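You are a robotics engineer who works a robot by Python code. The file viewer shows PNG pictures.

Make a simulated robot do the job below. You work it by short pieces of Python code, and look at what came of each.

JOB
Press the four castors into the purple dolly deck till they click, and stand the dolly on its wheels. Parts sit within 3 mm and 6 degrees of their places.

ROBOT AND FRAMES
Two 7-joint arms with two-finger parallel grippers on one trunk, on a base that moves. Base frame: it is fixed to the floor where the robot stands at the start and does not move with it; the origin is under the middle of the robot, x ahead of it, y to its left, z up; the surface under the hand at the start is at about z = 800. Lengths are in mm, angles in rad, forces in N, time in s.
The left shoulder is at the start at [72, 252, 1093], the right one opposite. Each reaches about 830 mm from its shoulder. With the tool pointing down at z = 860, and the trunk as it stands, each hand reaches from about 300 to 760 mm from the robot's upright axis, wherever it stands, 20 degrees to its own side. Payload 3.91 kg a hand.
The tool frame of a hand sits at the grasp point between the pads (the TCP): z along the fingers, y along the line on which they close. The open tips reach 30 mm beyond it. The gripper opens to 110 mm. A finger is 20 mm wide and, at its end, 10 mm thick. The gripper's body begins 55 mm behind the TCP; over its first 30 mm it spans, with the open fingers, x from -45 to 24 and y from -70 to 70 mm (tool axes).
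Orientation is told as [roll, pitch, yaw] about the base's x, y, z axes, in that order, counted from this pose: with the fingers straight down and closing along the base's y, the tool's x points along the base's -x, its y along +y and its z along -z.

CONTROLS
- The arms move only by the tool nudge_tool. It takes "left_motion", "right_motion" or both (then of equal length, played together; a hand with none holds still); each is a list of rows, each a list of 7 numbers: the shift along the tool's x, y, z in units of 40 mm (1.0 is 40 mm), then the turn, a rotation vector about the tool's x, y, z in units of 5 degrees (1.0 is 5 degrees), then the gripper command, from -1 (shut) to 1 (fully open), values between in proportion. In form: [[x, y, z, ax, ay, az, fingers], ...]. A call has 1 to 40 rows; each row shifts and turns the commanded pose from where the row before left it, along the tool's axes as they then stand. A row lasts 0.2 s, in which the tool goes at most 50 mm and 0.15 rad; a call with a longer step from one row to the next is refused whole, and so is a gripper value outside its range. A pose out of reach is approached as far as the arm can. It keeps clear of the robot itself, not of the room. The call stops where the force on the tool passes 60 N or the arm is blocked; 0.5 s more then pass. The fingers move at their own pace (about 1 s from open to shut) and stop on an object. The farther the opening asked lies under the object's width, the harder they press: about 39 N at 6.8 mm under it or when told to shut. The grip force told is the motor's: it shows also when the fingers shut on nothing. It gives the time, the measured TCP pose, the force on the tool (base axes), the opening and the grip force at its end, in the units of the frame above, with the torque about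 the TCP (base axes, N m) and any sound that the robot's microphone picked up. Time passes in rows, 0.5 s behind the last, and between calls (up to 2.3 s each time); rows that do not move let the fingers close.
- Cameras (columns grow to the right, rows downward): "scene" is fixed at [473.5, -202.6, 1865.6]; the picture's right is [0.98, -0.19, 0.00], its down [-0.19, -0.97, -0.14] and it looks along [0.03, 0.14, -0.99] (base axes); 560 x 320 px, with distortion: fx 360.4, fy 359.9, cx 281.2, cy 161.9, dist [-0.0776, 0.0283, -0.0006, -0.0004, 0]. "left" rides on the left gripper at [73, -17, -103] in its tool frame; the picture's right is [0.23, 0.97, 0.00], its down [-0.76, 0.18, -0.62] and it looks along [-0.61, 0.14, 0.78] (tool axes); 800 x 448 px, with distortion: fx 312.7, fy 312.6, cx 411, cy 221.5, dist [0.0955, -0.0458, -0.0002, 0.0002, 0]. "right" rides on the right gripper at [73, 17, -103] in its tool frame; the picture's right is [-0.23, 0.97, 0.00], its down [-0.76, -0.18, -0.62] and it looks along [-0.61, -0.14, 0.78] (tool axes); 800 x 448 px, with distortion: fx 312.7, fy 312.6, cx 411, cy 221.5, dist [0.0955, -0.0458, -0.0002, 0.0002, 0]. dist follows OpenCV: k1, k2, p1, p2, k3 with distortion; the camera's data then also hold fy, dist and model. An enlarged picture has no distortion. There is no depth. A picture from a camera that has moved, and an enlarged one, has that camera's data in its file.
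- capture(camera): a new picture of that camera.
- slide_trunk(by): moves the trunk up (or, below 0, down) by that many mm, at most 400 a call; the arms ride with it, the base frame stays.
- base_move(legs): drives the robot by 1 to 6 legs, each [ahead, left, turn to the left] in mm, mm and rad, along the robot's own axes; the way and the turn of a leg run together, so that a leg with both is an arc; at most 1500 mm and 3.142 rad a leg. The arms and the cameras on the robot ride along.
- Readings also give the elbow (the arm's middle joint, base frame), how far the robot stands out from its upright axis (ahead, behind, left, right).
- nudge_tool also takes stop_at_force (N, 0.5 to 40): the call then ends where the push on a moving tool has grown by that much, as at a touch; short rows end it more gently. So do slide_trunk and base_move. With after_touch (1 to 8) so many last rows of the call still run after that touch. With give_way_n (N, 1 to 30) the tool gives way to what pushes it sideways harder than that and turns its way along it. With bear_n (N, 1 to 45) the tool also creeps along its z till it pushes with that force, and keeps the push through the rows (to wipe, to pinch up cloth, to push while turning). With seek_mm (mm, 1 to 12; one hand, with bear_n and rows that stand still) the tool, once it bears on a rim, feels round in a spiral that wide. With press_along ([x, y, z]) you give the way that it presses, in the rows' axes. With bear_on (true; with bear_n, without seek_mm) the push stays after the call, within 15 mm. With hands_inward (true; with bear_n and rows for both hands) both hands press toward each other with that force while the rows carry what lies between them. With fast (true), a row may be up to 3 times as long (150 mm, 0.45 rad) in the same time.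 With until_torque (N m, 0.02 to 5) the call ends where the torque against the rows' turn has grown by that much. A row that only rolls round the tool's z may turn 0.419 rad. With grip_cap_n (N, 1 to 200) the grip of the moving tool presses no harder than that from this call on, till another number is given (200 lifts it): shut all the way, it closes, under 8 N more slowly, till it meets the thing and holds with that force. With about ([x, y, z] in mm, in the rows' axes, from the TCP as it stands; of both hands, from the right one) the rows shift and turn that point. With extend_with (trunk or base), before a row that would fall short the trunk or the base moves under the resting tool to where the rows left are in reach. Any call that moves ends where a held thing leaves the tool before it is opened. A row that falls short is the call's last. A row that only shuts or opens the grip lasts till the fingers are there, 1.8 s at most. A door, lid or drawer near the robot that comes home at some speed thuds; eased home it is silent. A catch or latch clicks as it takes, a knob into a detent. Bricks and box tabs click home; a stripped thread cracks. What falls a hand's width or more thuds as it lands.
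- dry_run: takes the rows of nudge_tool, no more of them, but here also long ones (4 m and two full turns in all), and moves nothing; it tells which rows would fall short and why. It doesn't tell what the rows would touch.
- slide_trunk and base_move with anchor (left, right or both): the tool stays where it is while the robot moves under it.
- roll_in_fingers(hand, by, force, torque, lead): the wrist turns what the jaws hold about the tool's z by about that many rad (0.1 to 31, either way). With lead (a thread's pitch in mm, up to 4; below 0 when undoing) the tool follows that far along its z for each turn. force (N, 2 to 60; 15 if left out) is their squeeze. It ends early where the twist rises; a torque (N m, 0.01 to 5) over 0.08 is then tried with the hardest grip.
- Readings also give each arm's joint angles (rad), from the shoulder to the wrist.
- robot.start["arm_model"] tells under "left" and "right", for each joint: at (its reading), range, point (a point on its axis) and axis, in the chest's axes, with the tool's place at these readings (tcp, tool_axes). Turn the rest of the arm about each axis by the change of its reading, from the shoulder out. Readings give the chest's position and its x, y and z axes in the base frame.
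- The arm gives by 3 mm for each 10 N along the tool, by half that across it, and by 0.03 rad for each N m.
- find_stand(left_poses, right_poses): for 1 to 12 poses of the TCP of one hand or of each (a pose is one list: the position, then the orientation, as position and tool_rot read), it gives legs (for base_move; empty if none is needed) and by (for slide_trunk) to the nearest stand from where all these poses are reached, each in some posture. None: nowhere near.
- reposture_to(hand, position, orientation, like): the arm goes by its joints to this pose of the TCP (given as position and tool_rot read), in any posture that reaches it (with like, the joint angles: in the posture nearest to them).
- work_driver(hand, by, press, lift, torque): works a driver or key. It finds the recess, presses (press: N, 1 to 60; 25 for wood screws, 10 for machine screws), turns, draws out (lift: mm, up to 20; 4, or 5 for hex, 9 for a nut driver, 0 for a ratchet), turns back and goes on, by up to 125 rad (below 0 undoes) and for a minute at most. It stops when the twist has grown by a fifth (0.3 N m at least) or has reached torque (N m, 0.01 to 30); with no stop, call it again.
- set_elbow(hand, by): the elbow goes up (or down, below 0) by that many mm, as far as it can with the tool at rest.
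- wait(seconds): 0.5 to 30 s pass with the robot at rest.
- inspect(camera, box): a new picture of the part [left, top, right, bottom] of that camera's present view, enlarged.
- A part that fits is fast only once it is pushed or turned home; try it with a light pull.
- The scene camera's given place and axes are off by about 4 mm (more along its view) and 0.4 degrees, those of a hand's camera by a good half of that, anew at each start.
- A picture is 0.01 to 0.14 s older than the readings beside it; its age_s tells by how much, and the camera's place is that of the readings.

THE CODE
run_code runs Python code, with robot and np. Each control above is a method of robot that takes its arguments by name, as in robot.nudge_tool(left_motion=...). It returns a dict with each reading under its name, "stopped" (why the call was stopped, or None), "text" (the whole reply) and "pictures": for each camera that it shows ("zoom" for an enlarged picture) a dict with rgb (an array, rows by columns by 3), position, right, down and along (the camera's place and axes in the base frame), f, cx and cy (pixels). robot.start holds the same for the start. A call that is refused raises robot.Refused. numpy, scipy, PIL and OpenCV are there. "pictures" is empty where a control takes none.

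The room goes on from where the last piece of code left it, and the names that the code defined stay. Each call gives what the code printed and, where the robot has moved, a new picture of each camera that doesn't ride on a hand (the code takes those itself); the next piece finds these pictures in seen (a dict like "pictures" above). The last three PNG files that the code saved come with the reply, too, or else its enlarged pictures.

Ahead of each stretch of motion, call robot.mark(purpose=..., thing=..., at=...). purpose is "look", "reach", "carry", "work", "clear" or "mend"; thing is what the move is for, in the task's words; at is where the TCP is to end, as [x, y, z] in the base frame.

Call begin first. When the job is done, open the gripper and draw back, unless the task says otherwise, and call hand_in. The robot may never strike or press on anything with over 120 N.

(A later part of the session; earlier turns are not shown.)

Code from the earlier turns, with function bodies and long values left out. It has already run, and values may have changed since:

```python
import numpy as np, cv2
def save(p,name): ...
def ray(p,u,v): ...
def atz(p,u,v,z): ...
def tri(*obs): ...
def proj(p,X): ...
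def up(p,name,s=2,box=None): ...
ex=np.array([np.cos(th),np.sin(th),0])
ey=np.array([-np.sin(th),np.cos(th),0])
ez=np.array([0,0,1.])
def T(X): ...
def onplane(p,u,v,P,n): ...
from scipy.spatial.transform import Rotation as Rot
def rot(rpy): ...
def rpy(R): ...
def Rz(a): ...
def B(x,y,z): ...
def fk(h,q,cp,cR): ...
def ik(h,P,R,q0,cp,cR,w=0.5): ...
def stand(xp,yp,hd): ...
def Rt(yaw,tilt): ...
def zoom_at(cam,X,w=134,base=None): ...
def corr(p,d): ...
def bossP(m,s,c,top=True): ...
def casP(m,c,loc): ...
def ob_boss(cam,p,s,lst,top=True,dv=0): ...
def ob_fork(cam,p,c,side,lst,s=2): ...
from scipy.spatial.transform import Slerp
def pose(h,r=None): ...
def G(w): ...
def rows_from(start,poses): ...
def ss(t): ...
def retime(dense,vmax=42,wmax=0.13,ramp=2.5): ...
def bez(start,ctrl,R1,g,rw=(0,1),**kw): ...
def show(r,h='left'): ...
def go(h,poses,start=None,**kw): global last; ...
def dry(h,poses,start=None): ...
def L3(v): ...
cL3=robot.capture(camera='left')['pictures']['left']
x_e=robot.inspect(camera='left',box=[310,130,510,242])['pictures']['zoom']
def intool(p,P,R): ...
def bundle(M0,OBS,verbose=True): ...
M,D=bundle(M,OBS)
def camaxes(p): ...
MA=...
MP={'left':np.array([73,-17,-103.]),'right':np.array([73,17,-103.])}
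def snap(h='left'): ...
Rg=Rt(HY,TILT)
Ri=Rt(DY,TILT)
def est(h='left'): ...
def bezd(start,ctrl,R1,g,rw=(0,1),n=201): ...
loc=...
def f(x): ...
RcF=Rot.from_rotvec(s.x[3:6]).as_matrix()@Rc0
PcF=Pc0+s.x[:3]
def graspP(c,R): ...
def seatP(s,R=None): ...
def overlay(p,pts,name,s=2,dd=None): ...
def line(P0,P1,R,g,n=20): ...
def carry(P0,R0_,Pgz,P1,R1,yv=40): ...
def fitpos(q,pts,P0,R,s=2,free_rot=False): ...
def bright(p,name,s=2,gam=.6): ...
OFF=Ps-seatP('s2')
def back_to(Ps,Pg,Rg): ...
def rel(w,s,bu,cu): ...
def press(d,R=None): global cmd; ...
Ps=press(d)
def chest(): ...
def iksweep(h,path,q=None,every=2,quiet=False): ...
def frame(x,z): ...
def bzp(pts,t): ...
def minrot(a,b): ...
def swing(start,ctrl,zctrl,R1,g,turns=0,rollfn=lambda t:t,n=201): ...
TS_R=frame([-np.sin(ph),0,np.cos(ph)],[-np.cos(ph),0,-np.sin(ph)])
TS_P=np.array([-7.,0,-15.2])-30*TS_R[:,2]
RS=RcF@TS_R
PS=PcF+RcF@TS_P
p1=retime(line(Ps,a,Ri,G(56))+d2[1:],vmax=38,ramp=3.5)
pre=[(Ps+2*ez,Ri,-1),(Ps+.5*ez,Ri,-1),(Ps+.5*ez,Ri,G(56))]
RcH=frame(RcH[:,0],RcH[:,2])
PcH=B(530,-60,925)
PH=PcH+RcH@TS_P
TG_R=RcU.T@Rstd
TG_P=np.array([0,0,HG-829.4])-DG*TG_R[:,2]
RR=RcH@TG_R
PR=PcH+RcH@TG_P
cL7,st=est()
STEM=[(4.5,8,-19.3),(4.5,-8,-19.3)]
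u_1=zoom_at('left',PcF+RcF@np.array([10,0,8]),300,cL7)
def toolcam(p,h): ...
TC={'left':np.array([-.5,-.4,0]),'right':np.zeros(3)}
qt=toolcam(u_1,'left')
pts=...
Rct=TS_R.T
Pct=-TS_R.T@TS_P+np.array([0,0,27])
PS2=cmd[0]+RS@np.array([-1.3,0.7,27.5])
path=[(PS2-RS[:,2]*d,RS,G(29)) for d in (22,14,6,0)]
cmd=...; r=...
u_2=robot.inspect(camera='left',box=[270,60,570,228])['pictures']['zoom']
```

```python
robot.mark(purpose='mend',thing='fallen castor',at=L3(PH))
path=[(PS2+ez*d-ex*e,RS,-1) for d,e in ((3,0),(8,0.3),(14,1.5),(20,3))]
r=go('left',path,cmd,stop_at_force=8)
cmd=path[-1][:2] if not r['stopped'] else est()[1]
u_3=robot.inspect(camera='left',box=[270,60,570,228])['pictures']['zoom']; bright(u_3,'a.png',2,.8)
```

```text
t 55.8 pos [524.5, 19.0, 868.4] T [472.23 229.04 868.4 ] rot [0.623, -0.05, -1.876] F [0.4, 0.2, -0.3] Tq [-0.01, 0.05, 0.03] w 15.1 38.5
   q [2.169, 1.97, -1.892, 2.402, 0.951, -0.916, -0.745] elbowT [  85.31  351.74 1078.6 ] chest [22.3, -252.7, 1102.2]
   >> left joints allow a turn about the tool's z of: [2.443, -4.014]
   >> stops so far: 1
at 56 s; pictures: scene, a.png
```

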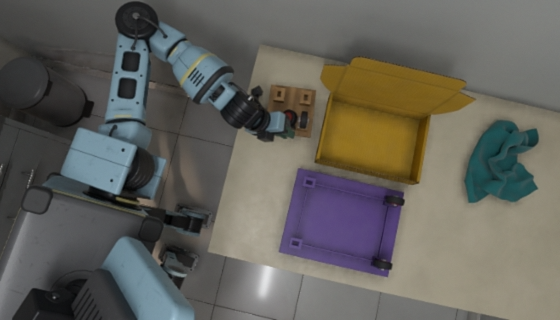

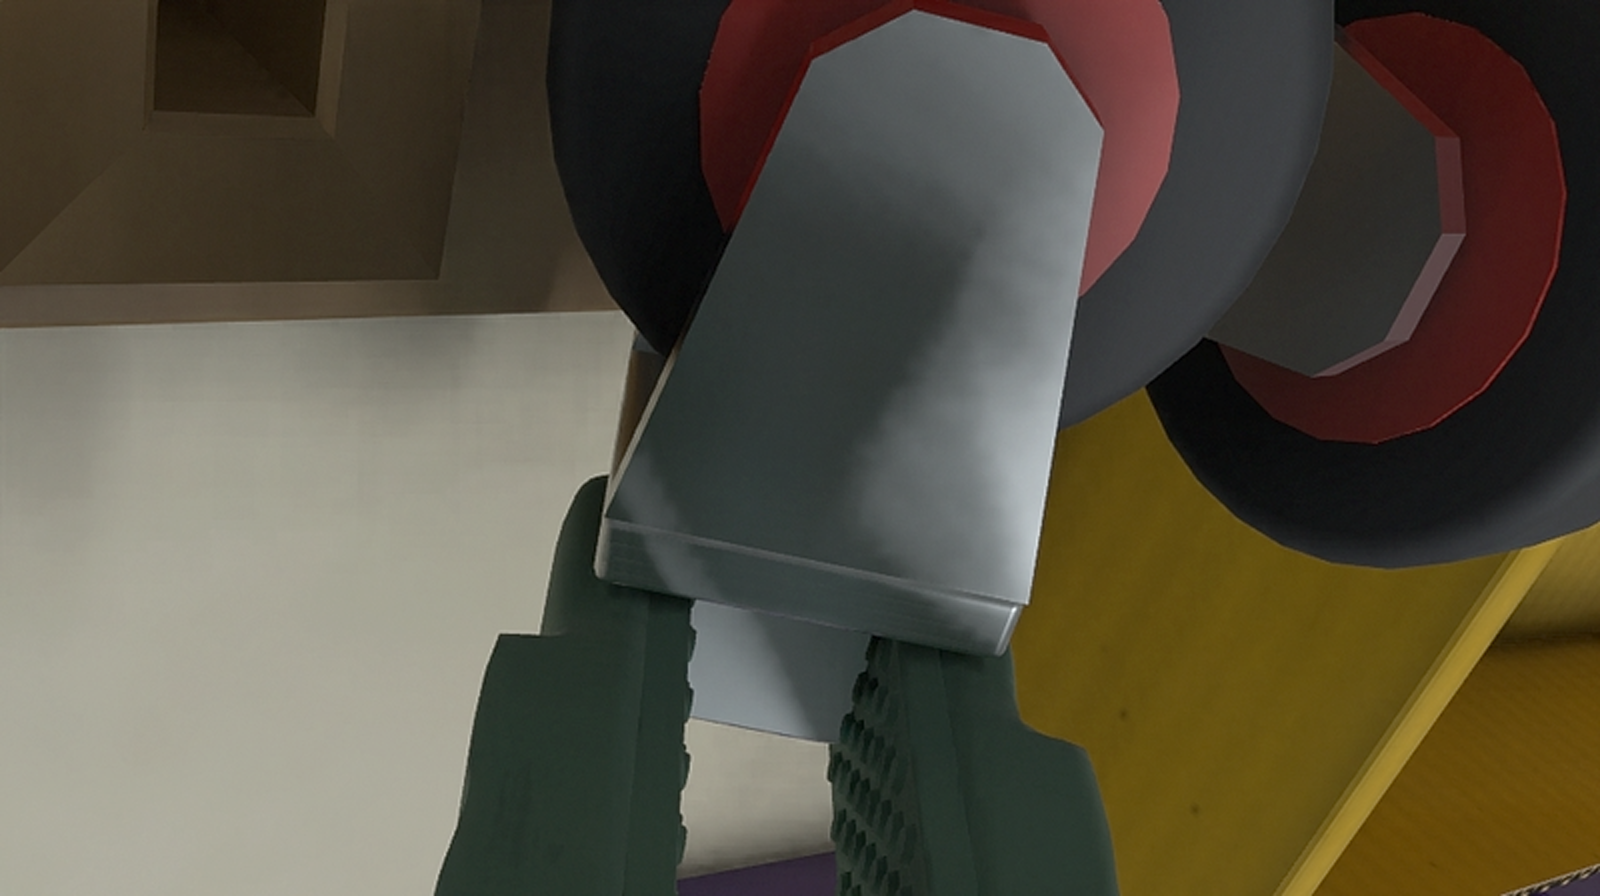

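```python
qt=toolcam(u_3,'left')
pts=[((14,16,5),(1028,603)),((14,-16,5),(606,516)),((14,9,39),(1104,128)),((14,4,43.3),(1046,44)),((14,-4,43.3),(912,10)),((14,-9,39),(813,58)),(STEM[1],(688,715))]
b=fitpos(qt,pts,-TS_R.T@TS_P,TS_R.T,free_rot=True); print(b[0]+TS_R.T@TS_P,b[1:])
CL_P=b[0]; CL_R=Rot.from_rotvec(np.radians(b[1])).as_matrix()@TS_R.T
RH=RcH@CL_R.T; PH=PcH-RH@CL_P
l0=cmd[0]
d3,ang=swing((l0,RS),[l0+80*ez-22*ex-10*ey,B(535,150,960),PH+60*ey+20*ez,PH],[B(.4,0,-1),B(.1,0,-1),B(0,-.4,-1)],RH,-1,0,rollfn=lambda t:np.clip((t-.08)/.92,0,1)); print(ang)
p2=retime(d3,vmax=28,wmax=.135,ramp=4); print(len(p2))
wh=np.array([(x,25*np.cos(t),33+25*np.sin(t)) for x in (-9,9) for t in np.linspace(0,6.28,24)]+[(x,y,z) for x in (-14,14) for y in (-16,16) for z in (0,5)])
def boxdist(X,c,h,R): Y=np.abs((X-c)@R)-h; return np.linalg.norm(np.maximum(Y,0),axis=1).min()
print([round(boxdist(P+(CL_P+wh@CL_R.T)@R.T,casP(M,(1,-1),(0,0,859)),np.array([14,25,29]),Rz(M['hyaw'])),1) for P,R,_ in p2[:10]])
iksweep('left',p2,every=4)
def resample(path,start,n):
    dense=[(start[0],start[1],path[0][2])]+path; c=np.linspace(0,1,len(dense)); sl=Slerp(c,Rot.from_matrix([d[1] for d in dense])); PP=np.array([d[0] for d in dense])
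    return [(np.array([np.interp(x,c,PP[:,i]) for i in range(3)]),sl(x).as_matrix(),dense[min(int(np.ceil(x*(len(dense)-1))),len(dense)-1)][2]) for x in np.linspace(0,1,n+1)[1:]]
_,stR=est('right')
p3=resample(bez(stR,[PR-170*RR[:,2],PR-75*RR[:,2]],RR,G(56),ramp=4),stR,len(p2))
rl=rows_from(cmd,p2); rr=rows_from(stR,p3)
print(robot.dry_run(left_motion=rl+[[0,0,0,0,0,0,-1]]*2,right_motion=rr+[[0,0,75/80,0,0,0,G(56)]]*2)['text'])
```

```text
[-1.81  1.77  2.24] (array([-3.43, -0.62, -1.02]), np.float64(4.708098617804978))
-3.08118740434887
29
[np.float64(0.0), np.float64(2.4), np.float64(5.1), np.float64(9.4), np.float64(13.7), np.float64(17.9), np.float64(22.7), np.float64(29.5), np.float64(38.6), np.float64(49.4)]
0 [471. 228. 871.] [ 2.02  1.95 -1.77  2.4   0.96 -0.88 -0.7 ] 0.0 el [  90.  354. 1093.] wr [ 361.  223. 1026.]
4 [471. 212. 910.] [ 1.88  1.88 -1.44  2.39  1.27 -1.1  -0.49] 0.0 el [ 117.  358. 1112.] wr [ 386.  211. 1080.]
8 [486. 182. 934.] [ 1.82  1.72 -1.23  2.32  1.46 -1.32  0.05] 0.0 el [ 170.  361. 1107.] wr [ 426.  189. 1114.]
12 [505. 139. 947.] [ 1.82  1.53 -1.15  2.23  1.59 -1.47  0.62] 0.0 el [ 230.  354. 1092.] wr [ 467.  161. 1132.]
16 [520.  87. 951.] [ 1.96  1.38 -1.27  2.15  1.71 -1.46  1.18] 0.0 el [ 276.  341. 1088.] wr [ 500.  133. 1134.]
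20 [528.  33. 948.] [ 1.99  1.29 -1.34  2.11  1.82 -1.33  1.71] 0.0 el [ 305.  329. 1085.] wr [ 518.  109. 1122.]
24 [531. -15. 941.] [ 1.92  1.24 -1.34  2.11  1.87 -1.14  2.21] 0.0 el [ 318.  322. 1074.] wr [ 522.   91. 1098.]
28 [531. -35. 935.] [ 1.93  1.24 -1.41  2.13  1.91 -1.01  2.43] 0.0 el [ 319.  321. 1074.] wr [ 519.   86. 1081.]
every row is in reach
at 56 s; pictures: scene
```

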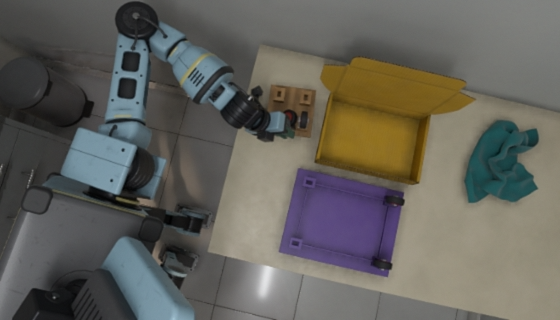

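```python
b=fitpos(qt,pts[:6],-TS_R.T@TS_P,TS_R.T); print(b[0]+TS_R.T@TS_P,b[1:])
CL_P=b[0]; CL_R=TS_R.T
RH=RcH@CL_R.T; PH=PcH-RH@CL_P
d3,ang=swing((l0,RS),[l0+80*ez-25*ex-10*ey,B(535,150,960),PH+60*ey+20*ez,PH],[B(.35,0,-1),B(.1,0,-1),B(0,-.4,-1)],RH,-1,0,rollfn=lambda t:np.clip((t-.06)/.94,0,1))
p2=retime(d3,vmax=28,wmax=.135,ramp=4)
p3=resample(bez(stR,[PR-170*RR[:,2],PR-75*RR[:,2]],RR,G(56),ramp=4),stR,len(p2))
rl=rows_from(cmd,p2); rr=rows_from(stR,p3)
t=robot.dry_run(left_motion=rl,right_motion=rr)['text']; print(t)
if 'every row' in t:
    robot.mark(purpose='mend',thing='fallen castor',at=L3(PH))
    last=robot.nudge_tool(left_motion=rl,right_motion=rr); show(last); show(last,'right')
    cmd=p2[-1][:2]; cmdR=p3[-1][:2]
    cR3,stR=est('right'); print(T(stR[0]),T(cmdR[0])); save(cR3,'a.png')
    u_4=robot.inspect(camera='left',box=[270,60,570,228])['pictures']['zoom']; bright(u_4,'b.png',1,.8)
    u_5=zoom_at('right',PcH+25*RcH[:,2],240,cR3); bright(u_5,'c.png',2,.7)
```

```text
[-1.46  0.05  1.95] (array([], dtype=float64), np.float64(2.5820376766254753))
every row is in reach
t 62.1 pos [471.8, -247.2, 934.8] T [531.43 -35.79 934.8 ] rot [-0.002, 0.684, 1.154] F [-0.9, -0.5, -0.8] Tq [0.05, 0.03, -0.03] w 15.1 39.1
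   q [2.182, 1.216, -1.689, 2.091, 2.028, -0.986, 2.372] elbowT [ 328.31  318.69 1099.1 ] chest [22.2, -253.9, 1101.3]
   >> left joints allow a turn about the tool's z of: [5.411, -0.698]
   >> right joints allow a turn about the tool's z of: [3.665, -3.142]
   >> stops so far: 1
t 62.1 pos [393.1, -316.2, 997.0] T [ 487.27 -130.68  997.  ] rot [0.851, -0.36, -0.798] F [0.3, 0.6, 0.7] Tq [0.0, 0.01, -0.04] w 56.0 0.1
   q [2.093, 0.236, -1.491, 2.159, -2.316, 1.148, -0.932] elbowT [ 447.04 -549.2  1088.  ] chest [22.2, -253.9, 1101.3]
   >> left joints allow a turn about the tool's z of: [5.411, -0.698]
   >> right joints allow a turn about the tool's z of: [3.665, -3.142]
   >> stops so far: 1
[ 486.1  -131.21  996.36] [ 486.5  -130.67  995.67]
at 62 s; pictures: scene, a.png, b.png, c.png
```

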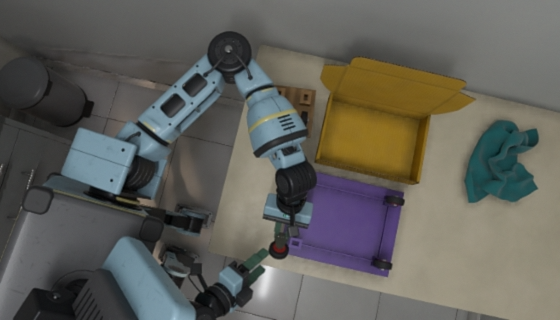

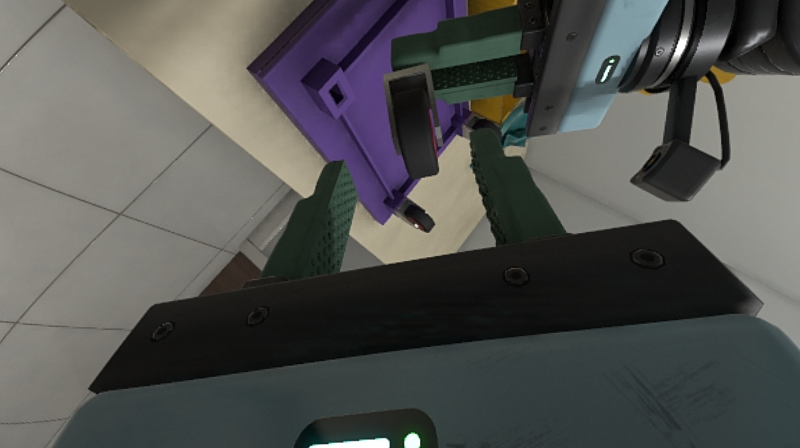

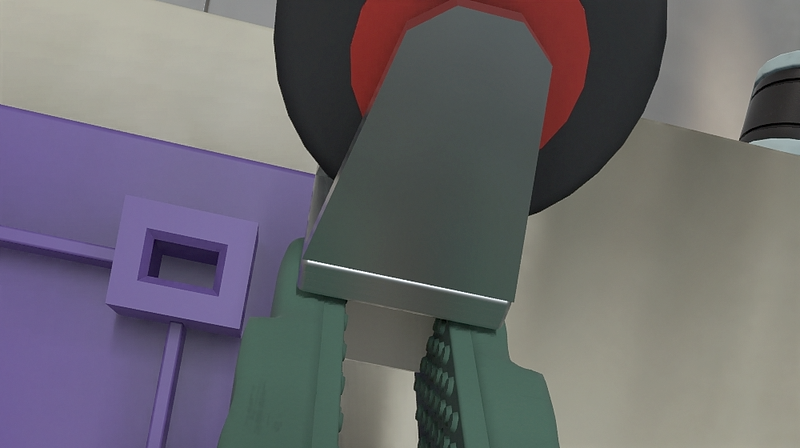

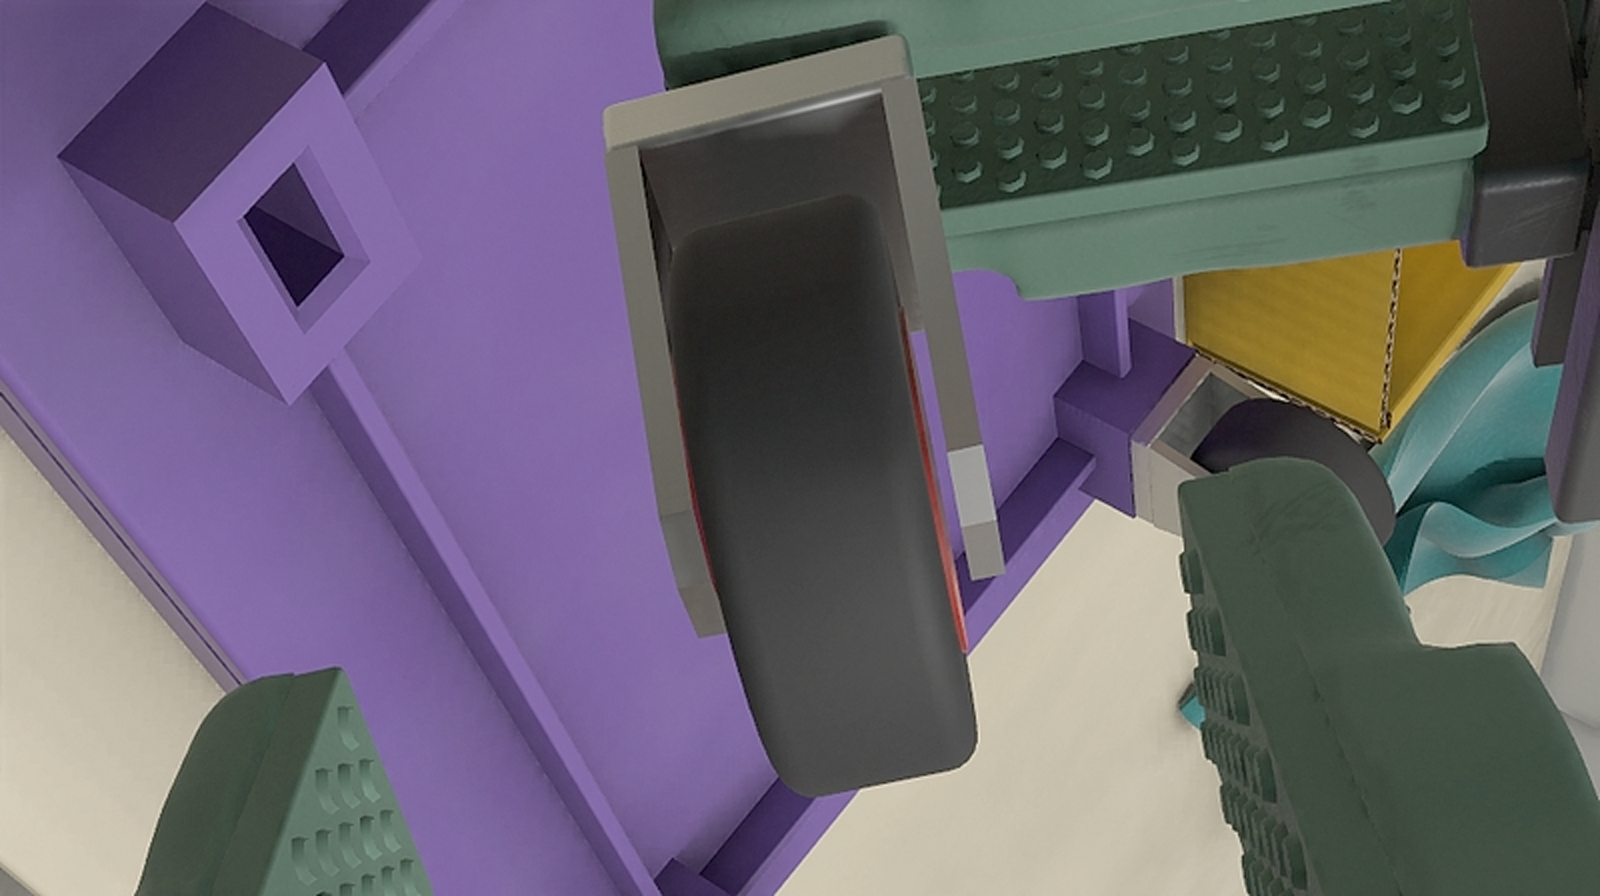

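```python
TC['right']=np.zeros(3)
qt=toolcam(u_5,'right'); print(qt['position'])
f1=onplane(qt,340/2,667/2,[0,0,30],ez); f2=onplane(qt,1180/2,484/2,[0,0,30],ez); print(f1,f2)
ql=toolcam(x_e,'left'); g1=onplane(ql,366/2,110/2,[0,0,30],ez); g2=onplane(ql,1333/2,316/2,[0,0,30],ez); print(ql['position'],g1,g2)
for h,p,uvs in (('left',cL3,[(401/2,547/2),(636/2,578/2),(1108/2,647/2),(1283/2,675/2)]),('right',cR3,[(161.5,331),(257,315.5),(515.5,276),(647.5,258)])):
    qq=toolcam(p,h); print(h,[onplane(qq,*uv,[24,0,0],np.array([1.,0,0])) for uv in uvs])
ptsR=[((-14,16,5),(606,153)),((-11,16,5),(639,146)),((11,16,5),(881,88)),((14,16,5),(915,79)),((11,9,39),(948,452)),((14,9,39),(982,445)),((11,4,43.3),(962,528)),((14,4,43.3),(996,520)),((11,-4,43.3),(972,580)),((14,-4,43.3),(1005,573)),((-14,9,39),(663,518)),((-14,4,43.3),(678,592)),((-14,-4,43.3),(698,638))]
Pct=-TG_R.T@TG_P+np.array([0,0,75])
for fr in (True,False):
    b=fitpos(qt,ptsR,Pct,TG_R.T,free_rot=fr); print(b[0]-Pct,b[1:])
_,stL=est('left'); Xc=stL[0]+stL[1]@CL_P; print('by kinematics',stR[1].T@(Xc-stR[0])-Pct)
```

```text
[  70.11   16.62 -101.87]
[ 10.48 -29.13  30.  ] [10.38 28.87 30.  ]
[  74.22  -18.27 -102.95] [  9.47 -28.65  30.  ] [ 9.4  29.06 30.  ]
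left [array([ 24.  , -44.94, -63.7 ]), array([ 24.  , -24.74, -63.76]), array([ 24.  ,  24.22, -63.6 ]), array([ 24.  ,  44.3 , -63.59])]
right [array([ 24.  , -46.98, -63.39]), array([ 24.  , -25.87, -63.45]), array([ 24.  ,  24.99, -63.59]), array([ 24.  ,  45.92, -63.63])]
[-1.01  2.62  0.72] (array([0.44, 0.47, 0.46]), np.float64(1.2914091657348763))
[-1.08  2.8   0.34] (array([], dtype=float64), np.float64(1.6111486097690886))
by kinematics [-0.86  0.14  1.3 ]
at 62 s; pictures: none, as the robot has not moved
```

```python
TC['right']=np.array([-1.2,0.25,0.5])
PR2=cmdR[0]+RR@np.array([-1.9,3.0,75.3])
robot.mark(purpose='mend',thing='fallen castor',at=L3(PR2))
path=bez(cmdR,[PR2-40*RR[:,2],PR2],RR,G(56),vmax=18,ramp=2)
r=go('right',path,cmdR); cmdR=(PR2,RR); print(last['left_ft_force'])
cR4=robot.capture(camera='right')['pictures']['right']
u_6=robot.inspect(camera='right',box=[290,90,550,236])['pictures']['zoom']; bright(u_6,'a.png',2,.7)
u_7=robot.inspect(camera='left',box=[220,30,620,254])['pictures']['zoom']; bright(u_7,'b.png',1,.7)
```

```text
t 63.7 pos [446.7, -288.4, 952.6] T [525.09 -83.61 952.6 ] rot [0.851, -0.36, -0.798] F [0.6, 0.0, -0.4] Tq [-0.03, -0.02, 0.01] w 56.0 0.1
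   q [2.014, 0.106, -1.559, 1.92, -2.4, 1.044, -0.995] elbowT [ 453.19 -509.11 1062.6 ] chest [22.2, -254.1, 1101.3]
   >> right joints allow a turn about the tool's z of: [4.887, -2.967]
   >> stops so far: 1
[0.1, -0.5, -1.0]
at 64 s; pictures: scene, a.png, b.png
```

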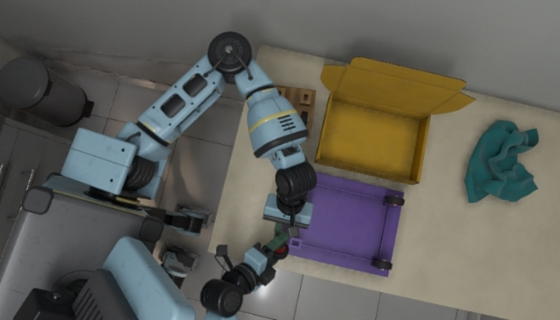

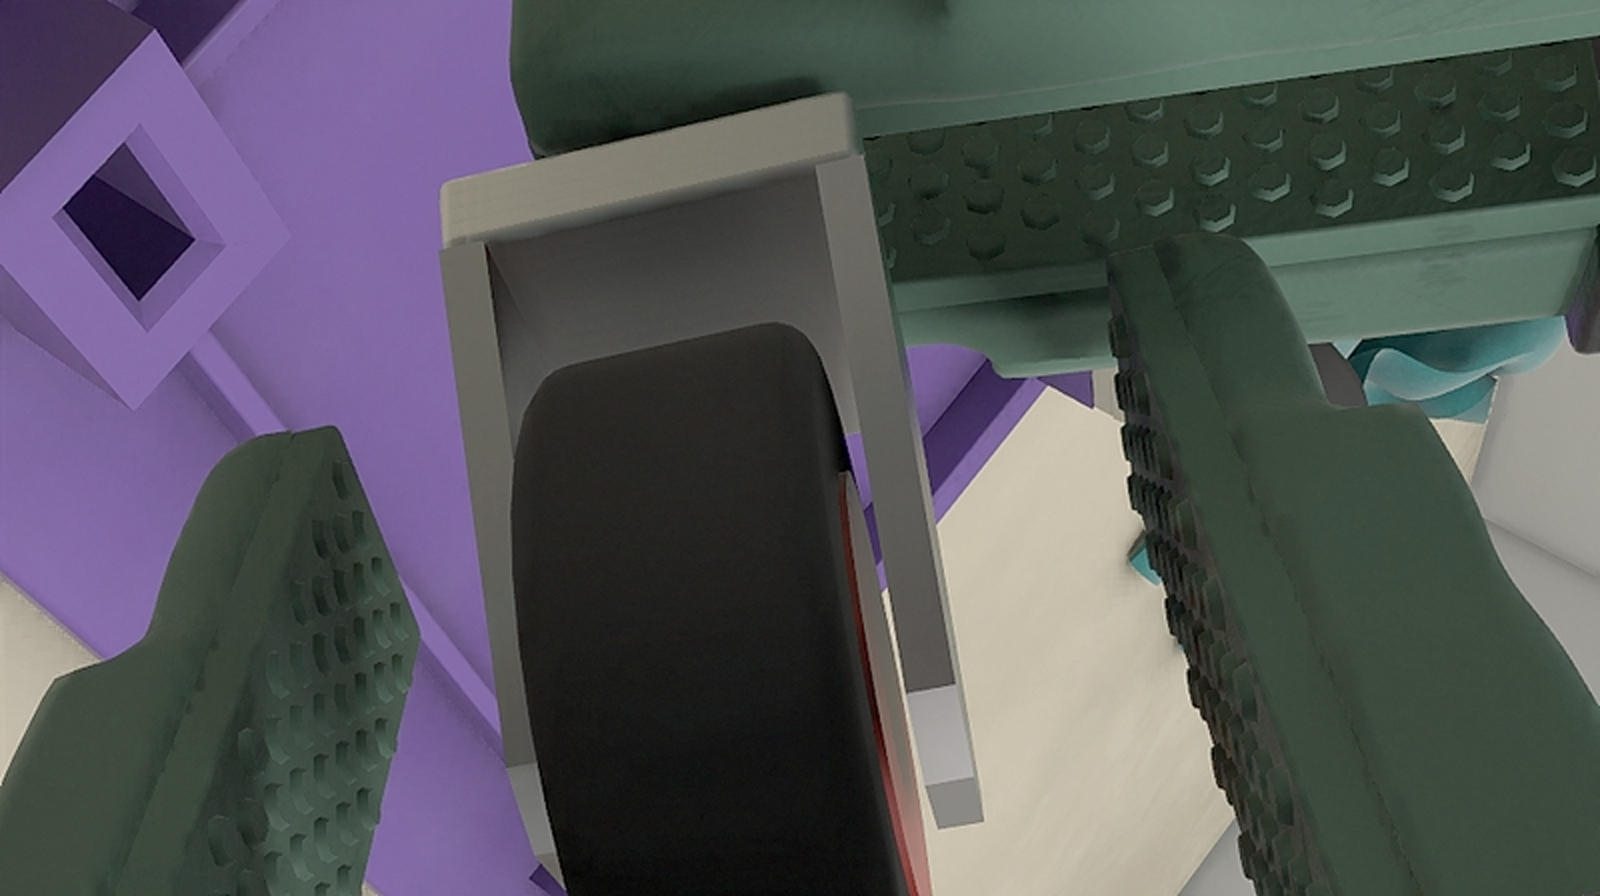

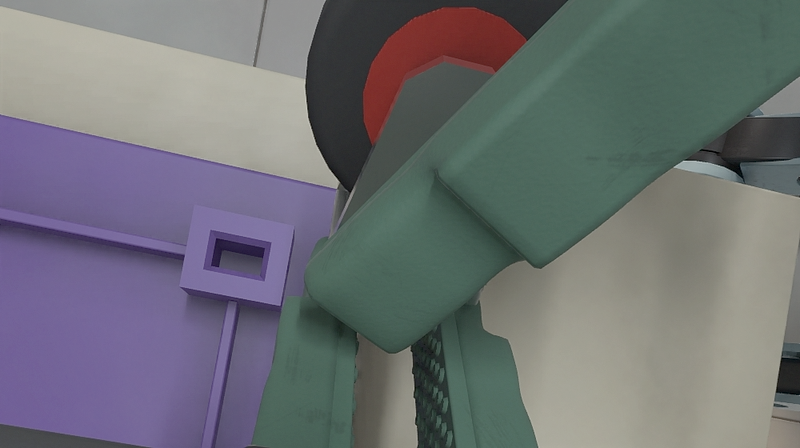

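```python
qt=toolcam(u_6,'right')
ptsR=[((-14,16,5),(440,252)),((-11,16,5),(485,242)),((11,16,5),(817,166)),((14,16,5),(864,155)),((11,9,39),(906,693)),((14,9,39),(956,684)),((11,4,43.3),(925,785)),((14,4,43.3),(974,777)),((11,-4,43.3),(938,829)),((14,-4,43.3),(984,821)),((-14,9,39),(506,767)),((-14,4,43.3),(535,857))]
b=fitpos(qt,ptsR,-TG_R.T@TG_P,TG_R.T,free_rot=True); e=b[0]+TG_R.T@TG_P; print(e,b[1:])
if abs(e[1])<1.2:
    r=go('right',[(PR2,RR,-1)],cmdR); print(last['left_ft_force'],last['left_gripper_width'])
    if 26.5<last['right_gripper_width']<28.5:
        robot.mark(purpose='clear',thing='fallen castor',at=L3(cmd[0]-45*cmd[1][:,2]))
        r=go('left',[(cmd[0],cmd[1],G(56))],cmd)
u_8=robot.inspect(camera='right',box=[290,60,550,206])['pictures']['zoom']; bright(u_8,'a.png',2,.7)
```

```text
[ 0.41 -0.27 -0.47] (array([0.05, 0.01, 0.32]), np.float64(1.0906075708992091))
t 64.5 pos [446.8, -288.5, 952.2] T [525.23 -83.66 952.2 ] rot [0.853, -0.36, -0.805] F [-0.7, -0.2, 0.3] Tq [-0.02, 0.0, 0.06] w 27.5 38.9
   q [2.012, 0.103, -1.559, 1.92, -2.407, 1.052, -0.986] elbowT [ 451.58 -507.2  1060.2 ] chest [22.2, -254.1, 1101.3]
   >> left_mean force: [0.1, 0.31, -0.83]
   >> right_mean force: [-0.26, 0.24, 0.22]
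   >> right joints allow a turn about the tool's z of: [4.887, -2.967]
   >> stops so far: 1
[0.3, 0.8, -1.4] 15.1
t 65.5 pos [471.6, -247.2, 934.9] T [531.25 -35.87 934.9 ] rot [-0.002, 0.68, 1.153] F [-0.9, 0.0, 0.0] Tq [0.02, 0.0, 0.04] w 56.2 0.0
   q [2.182, 1.218, -1.689, 2.093, 2.026, -0.986, 2.374] elbowT [ 328.31  318.69 1099.1 ] chest [22.2, -254.1, 1101.3]
   >> left_mean force: [0.34, 0.02, -0.22]
   >> right_mean force: [-0.53, -0.11, -0.08]
   >> left joints allow a turn about the tool's z of: [5.411, -0.698]
   >> stops so far: 1
at 66 s; pictures: scene, a.png
```

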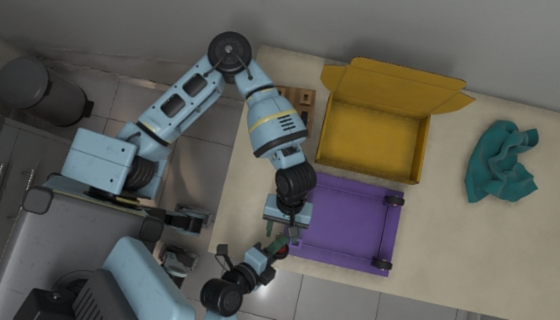

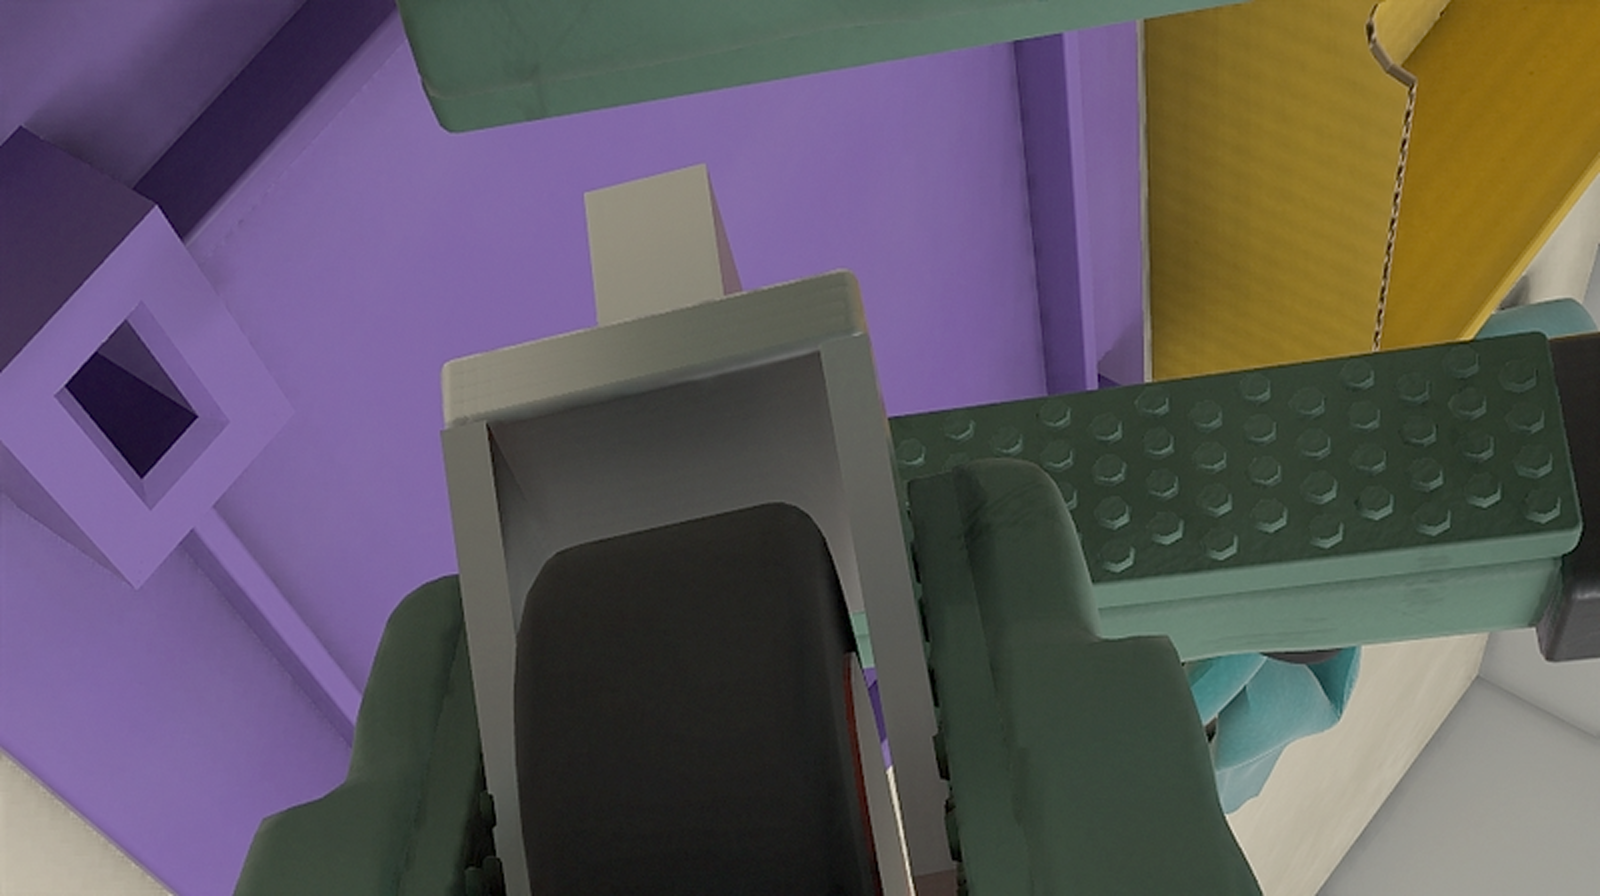

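```python
Pg=graspP((1,-1),Rg)
_,st=est('left'); print(T(st[0]-cmd[0])); cmd=((st[0]+cmd[0])/2,cmd[1])
a=Pg-40*Rg[:,2]
dense=bezd(cmd,[cmd[0]+90*ey+25*ez,Pg-135*Rg[:,2],a],Rg,G(56),rw=(0.02,0.97))+line(a,Pg,Rg,G(56))[1:]
path=retime(dense,vmax=36,ramp=3.5)
for p in path: print(T(p[0]),np.degrees(rpy(p[1])).round(0))
t=robot.dry_run(left_motion=rows_from(cmd,path))['text']; print(t)
if 'every row' in t:
    robot.mark(purpose='reach',thing='castor',at=L3(Pg))
    r=go('left',path,cmd); cmd=(Pg,Rg)
    cL6,st=est(); print(T(st[0]),T(Pg))
    u_9=robot.inspect(camera='left',box=[290,110,550,256])['pictures']['zoom']; bright(u_9,'a.png',2,.6)
```

```text
[ 0.39 -0.26 -0.15]
[530.24 -30.62 936.27] [-0. 39. 66.]
[530.17 -16.36 939.95] [ 0. 38. 66.]
[529.89   7.57 945.41] [ 0. 36. 67.]
[529.28  40.23 951.36] [ 0. 29. 67.]
[528.61  67.14 954.87] [ 1. 22. 68.]
[527.9   90.96 956.8 ] [ 1. 15. 68.]
[527.15 113.22 957.42] [ 1.  8. 69.]
[526.35 134.69 956.75] [ 1.  1. 69.]
[525.48 155.92 954.56] [ 1. -6. 70.]
[524.49 177.51 950.37] [  1. -14.  70.]
[523.31 200.49 942.87] [  0. -21.  71.]
[521.68 227.44 927.66] [  0. -27.  72.]
[519.86 250.63 902.61] [  0. -30.  72.]
[518.63 262.92 881.4 ] [ -0. -30.  72.]
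[517.89 270.25 868.64] [ -0. -30.  72.]
[517.64 272.69 864.39] [ -0. -30.  72.]
every row is in reach
t 69.2 pos [583.7, 40.2, 865.1] T [517.84 272.33 865.1 ] rot [0.002, -0.524, 1.259] F [0.1, -0.1, -0.2] Tq [0.0, -0.02, 0.0] w 56.2 0.0
   q [2.22, 1.393, -1.897, 1.983, 1.136, -1.745, 2.351] elbowT [ 272.12  340.79 1093.6 ] chest [23.3, -254.8, 1102.6]
   >> left joints allow a turn about the tool's z of: [5.411, -0.524]
   >> stops so far: 1
[518.04 271.64 864.9 ] [517.64 272.69 864.39]
at 69 s; pictures: scene, a.png
```

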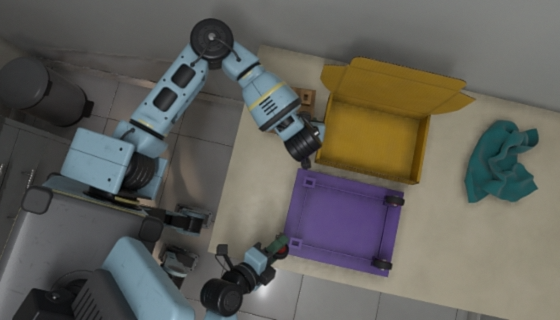

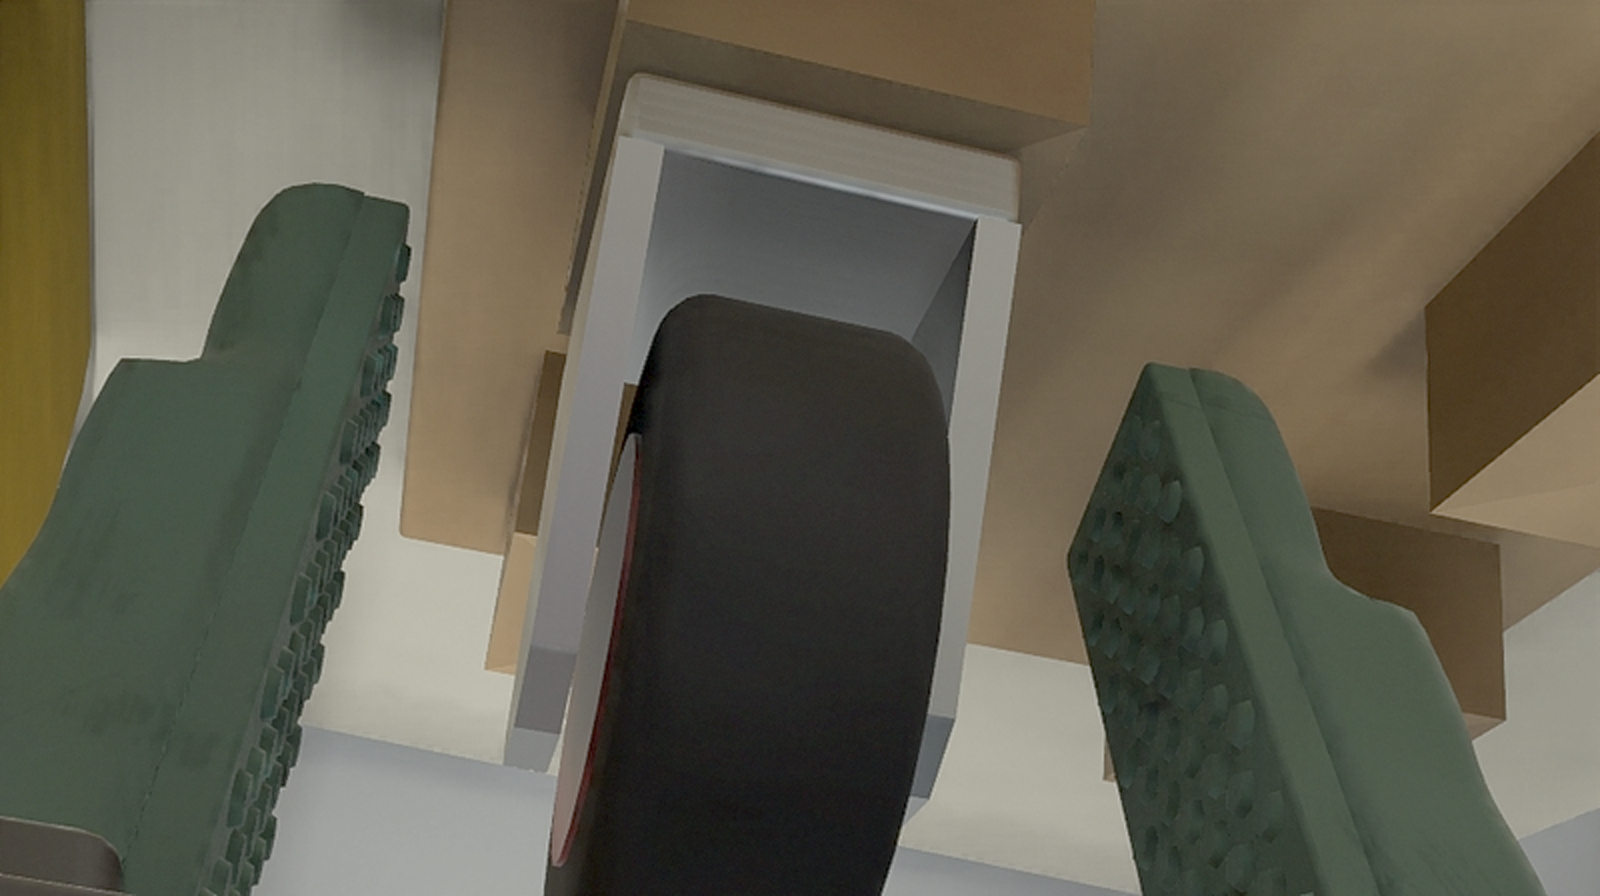

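```python
r=go('left',[(Pg,Rg,-1)],cmd)
Pp=seatP('s1')+OFF+1.0*ex+.4*ey+26*ez
a=Pg+42*ez
dense=line(Pg,a,Rg,-1)+bezd((a,Rg),[a+45*ez,B(530,150,945),Pp+35*ez,Pp],Ri,-1,rw=(0.06,0.98))[1:]
path=retime(dense,vmax=22,wmax=0.12,ramp=4)
for p in path: print(T(p[0]),round(np.degrees(rpy(p[1])[2])))
t=robot.dry_run(left_motion=rows_from(cmd,path))['text']; print(t)
if 'every row is in reach' in t and 26<last['left_gripper_width']<29:
    robot.mark(purpose='carry',thing='castor',at=L3(seatP('s1')))
    r=go('left',path,cmd); cmd=(Pp,Ri)
    cL5,st=est(); print(T(st[0]),T(Pp))
    w_1=robot.inspect(camera='left',box=[320,45,520,157])['pictures']['zoom']; bright(w_1,'b.png')
```

```text
t 70.0 pos [583.3, 40.4, 864.9] T [517.39 272.35 864.9 ] rot [0.003, -0.523, 1.26] F [-0.4, 0.1, -0.4] Tq [-0.02, 0.01, -0.01] w 27.5 39.1
   q [2.218, 1.395, -1.897, 1.984, 1.134, -1.744, 2.353] elbowT [ 272.12  340.79 1093.6 ] chest [23.2, -254.7, 1102.6]
   >> left_mean force: [0.13, -0.13, 0.12]
   >> right_mean force: [0.08, -0.06, 0.15]
   >> left joints allow a turn about the tool's z of: [5.411, -0.524]
   >> stops so far: 1
[517.64 272.69 867.14] 72
[517.64 272.69 875.36] 72
[517.64 272.69 889.08] 72
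[517.65 272.61 908.27] 72
[519.16 260.82 925.79] 70
[522.02 242.99 933.68] 63
[524.89 227.92 937.13] 56
[527.83 214.29 938.92] 50
[530.87 201.62 939.74] 43
[534.02 189.71 939.89] 36
[537.29 178.45 939.5 ] 29
[540.69 167.77 938.61] 22
[544.21 157.63 937.26] 15
[547.87 148.01 935.41] 8
[551.69 138.89 932.98] 2
[555.68 130.28 929.77] -5
[559.9  122.19 925.39] -12
[563.87 115.54 919.63] -18
[567.05 110.95 912.03] -22
[568.43 109.26 904.14] -24
[568.52 109.16 901.4 ] -24
every row is in reach
t 74.6 pos [563.2, -130.0, 903.1] T [567.77 108.33 903.1 ] rot [0.0, -0.52, -0.412] F [-0.7, -0.2, -1.1] Tq [-0.02, 0.02, 0.04] w 27.5 39.3
   q [2.236, 1.396, -1.81, 2.272, 1.068, -1.196, 1.068] elbowT [ 276.68  339.86 1101.4 ] chest [22.2, -253.2, 1103.0]
   >> left joints allow a turn about the tool's z of: [4.014, -1.92]
   >> stops so far: 1
[568.33 108.82 902.47] [568.52 109.16 901.4 ]
at 75 s; pictures: scene, b.png
```

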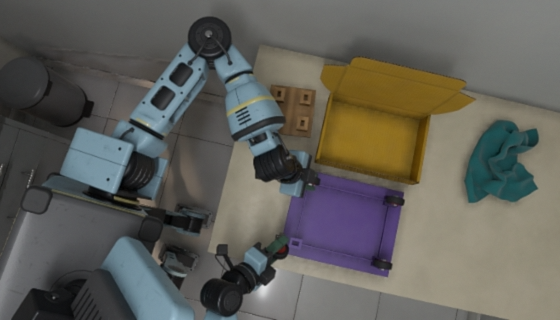

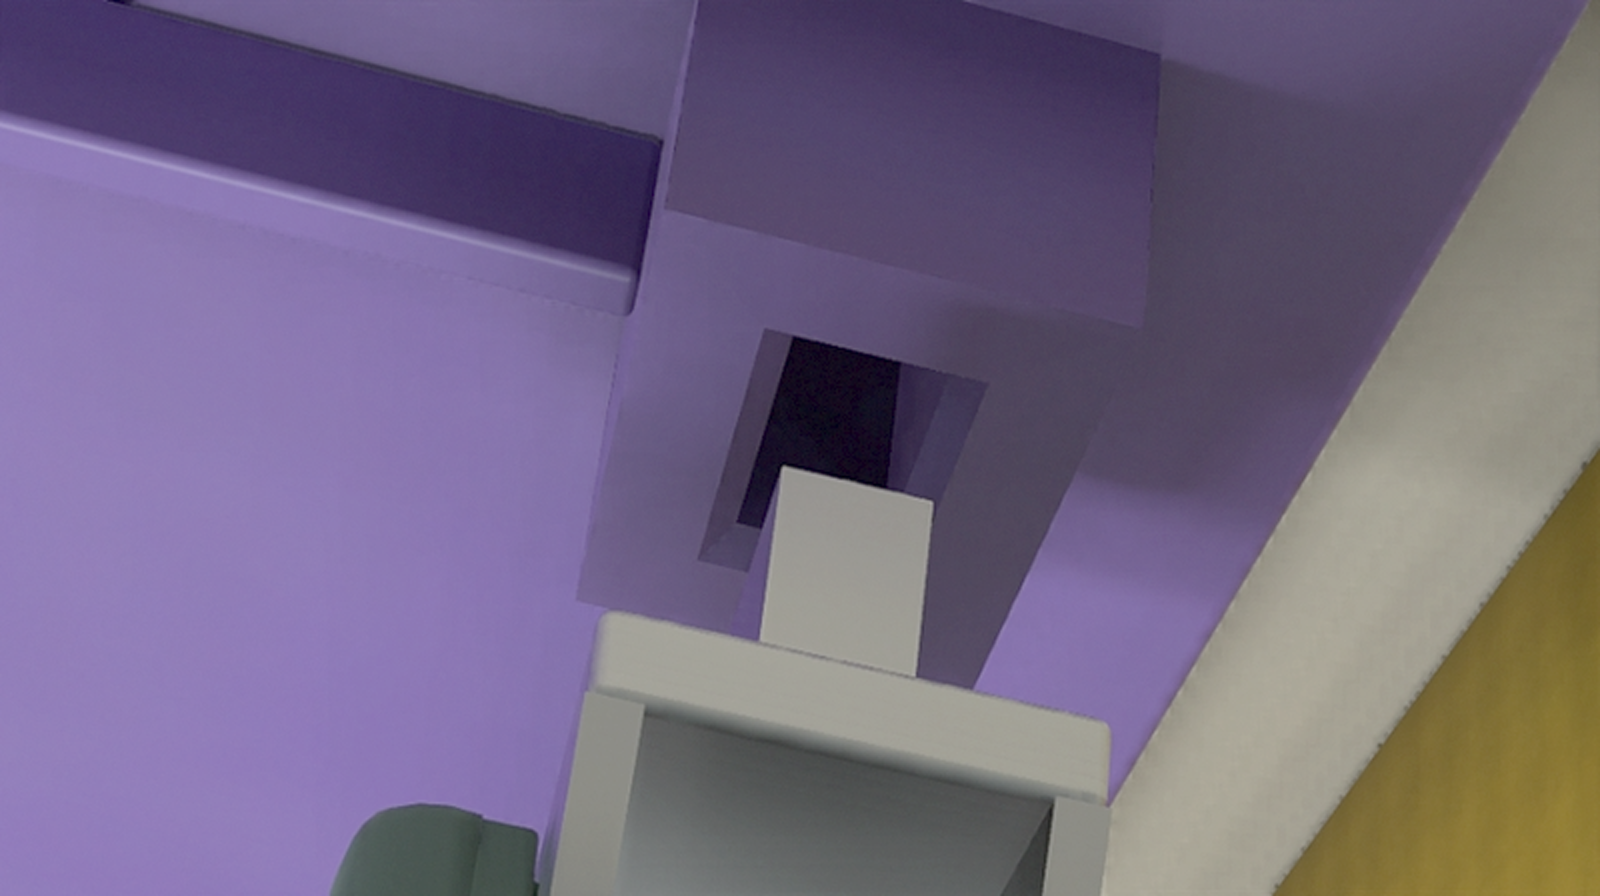

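```python
d=rel(w_1,'s1',[(666,209),(1141,328),(576,599),(1162,52),(765,328),(990,383),(697,559)],[(585,690),(1111,809),(644,704),(1055,796),(782,464),(934,501)])
Ps=None
if np.abs(T(d)[:2]).max()<3: Ps=press(d)
```

```text
[575.61 109.93 840.13] 1.8 [574.44 109.91 868.31] 1.8 rel [-1.17 -0.01 28.17]
t 76.8 pos [565.0, -130.9, 875.1] T [569.78 108.23 875.1 ] rot [0.0, -0.533, -0.411] F [-3.0, 6.5, 27.6] Tq [0.1, 0.14, 0.02] w 27.5 39.3
   q [2.25, 1.381, -1.922, 2.258, 0.983, -1.122, 1.117] elbowT [ 275.4   338.31 1092.6 ] chest [21.0, -252.2, 1101.6]
   >> left joints allow a turn about the tool's z of: [4.189, -1.92]
   >> heard: snap
   >> stops so far: 1
t 77.7 pos [565.3, -129.4, 877.3] T [569.45 109.73 877.3 ] rot [-0.001, -0.523, -0.414] F [0.9, -1.0, -5.2] Tq [-0.07, -0.13, 0.0] w 27.5 38.8
   q [2.251, 1.384, -1.908, 2.262, 1.0, -1.134, 1.107] elbowT [ 275.4   338.31 1092.6 ] chest [22.7, -254.3, 1101.0]
   >> left joints allow a turn about the tool's z of: [4.189, -1.92]
   >> stops so far: 1
at 78 s; pictures: scene, a.png
```

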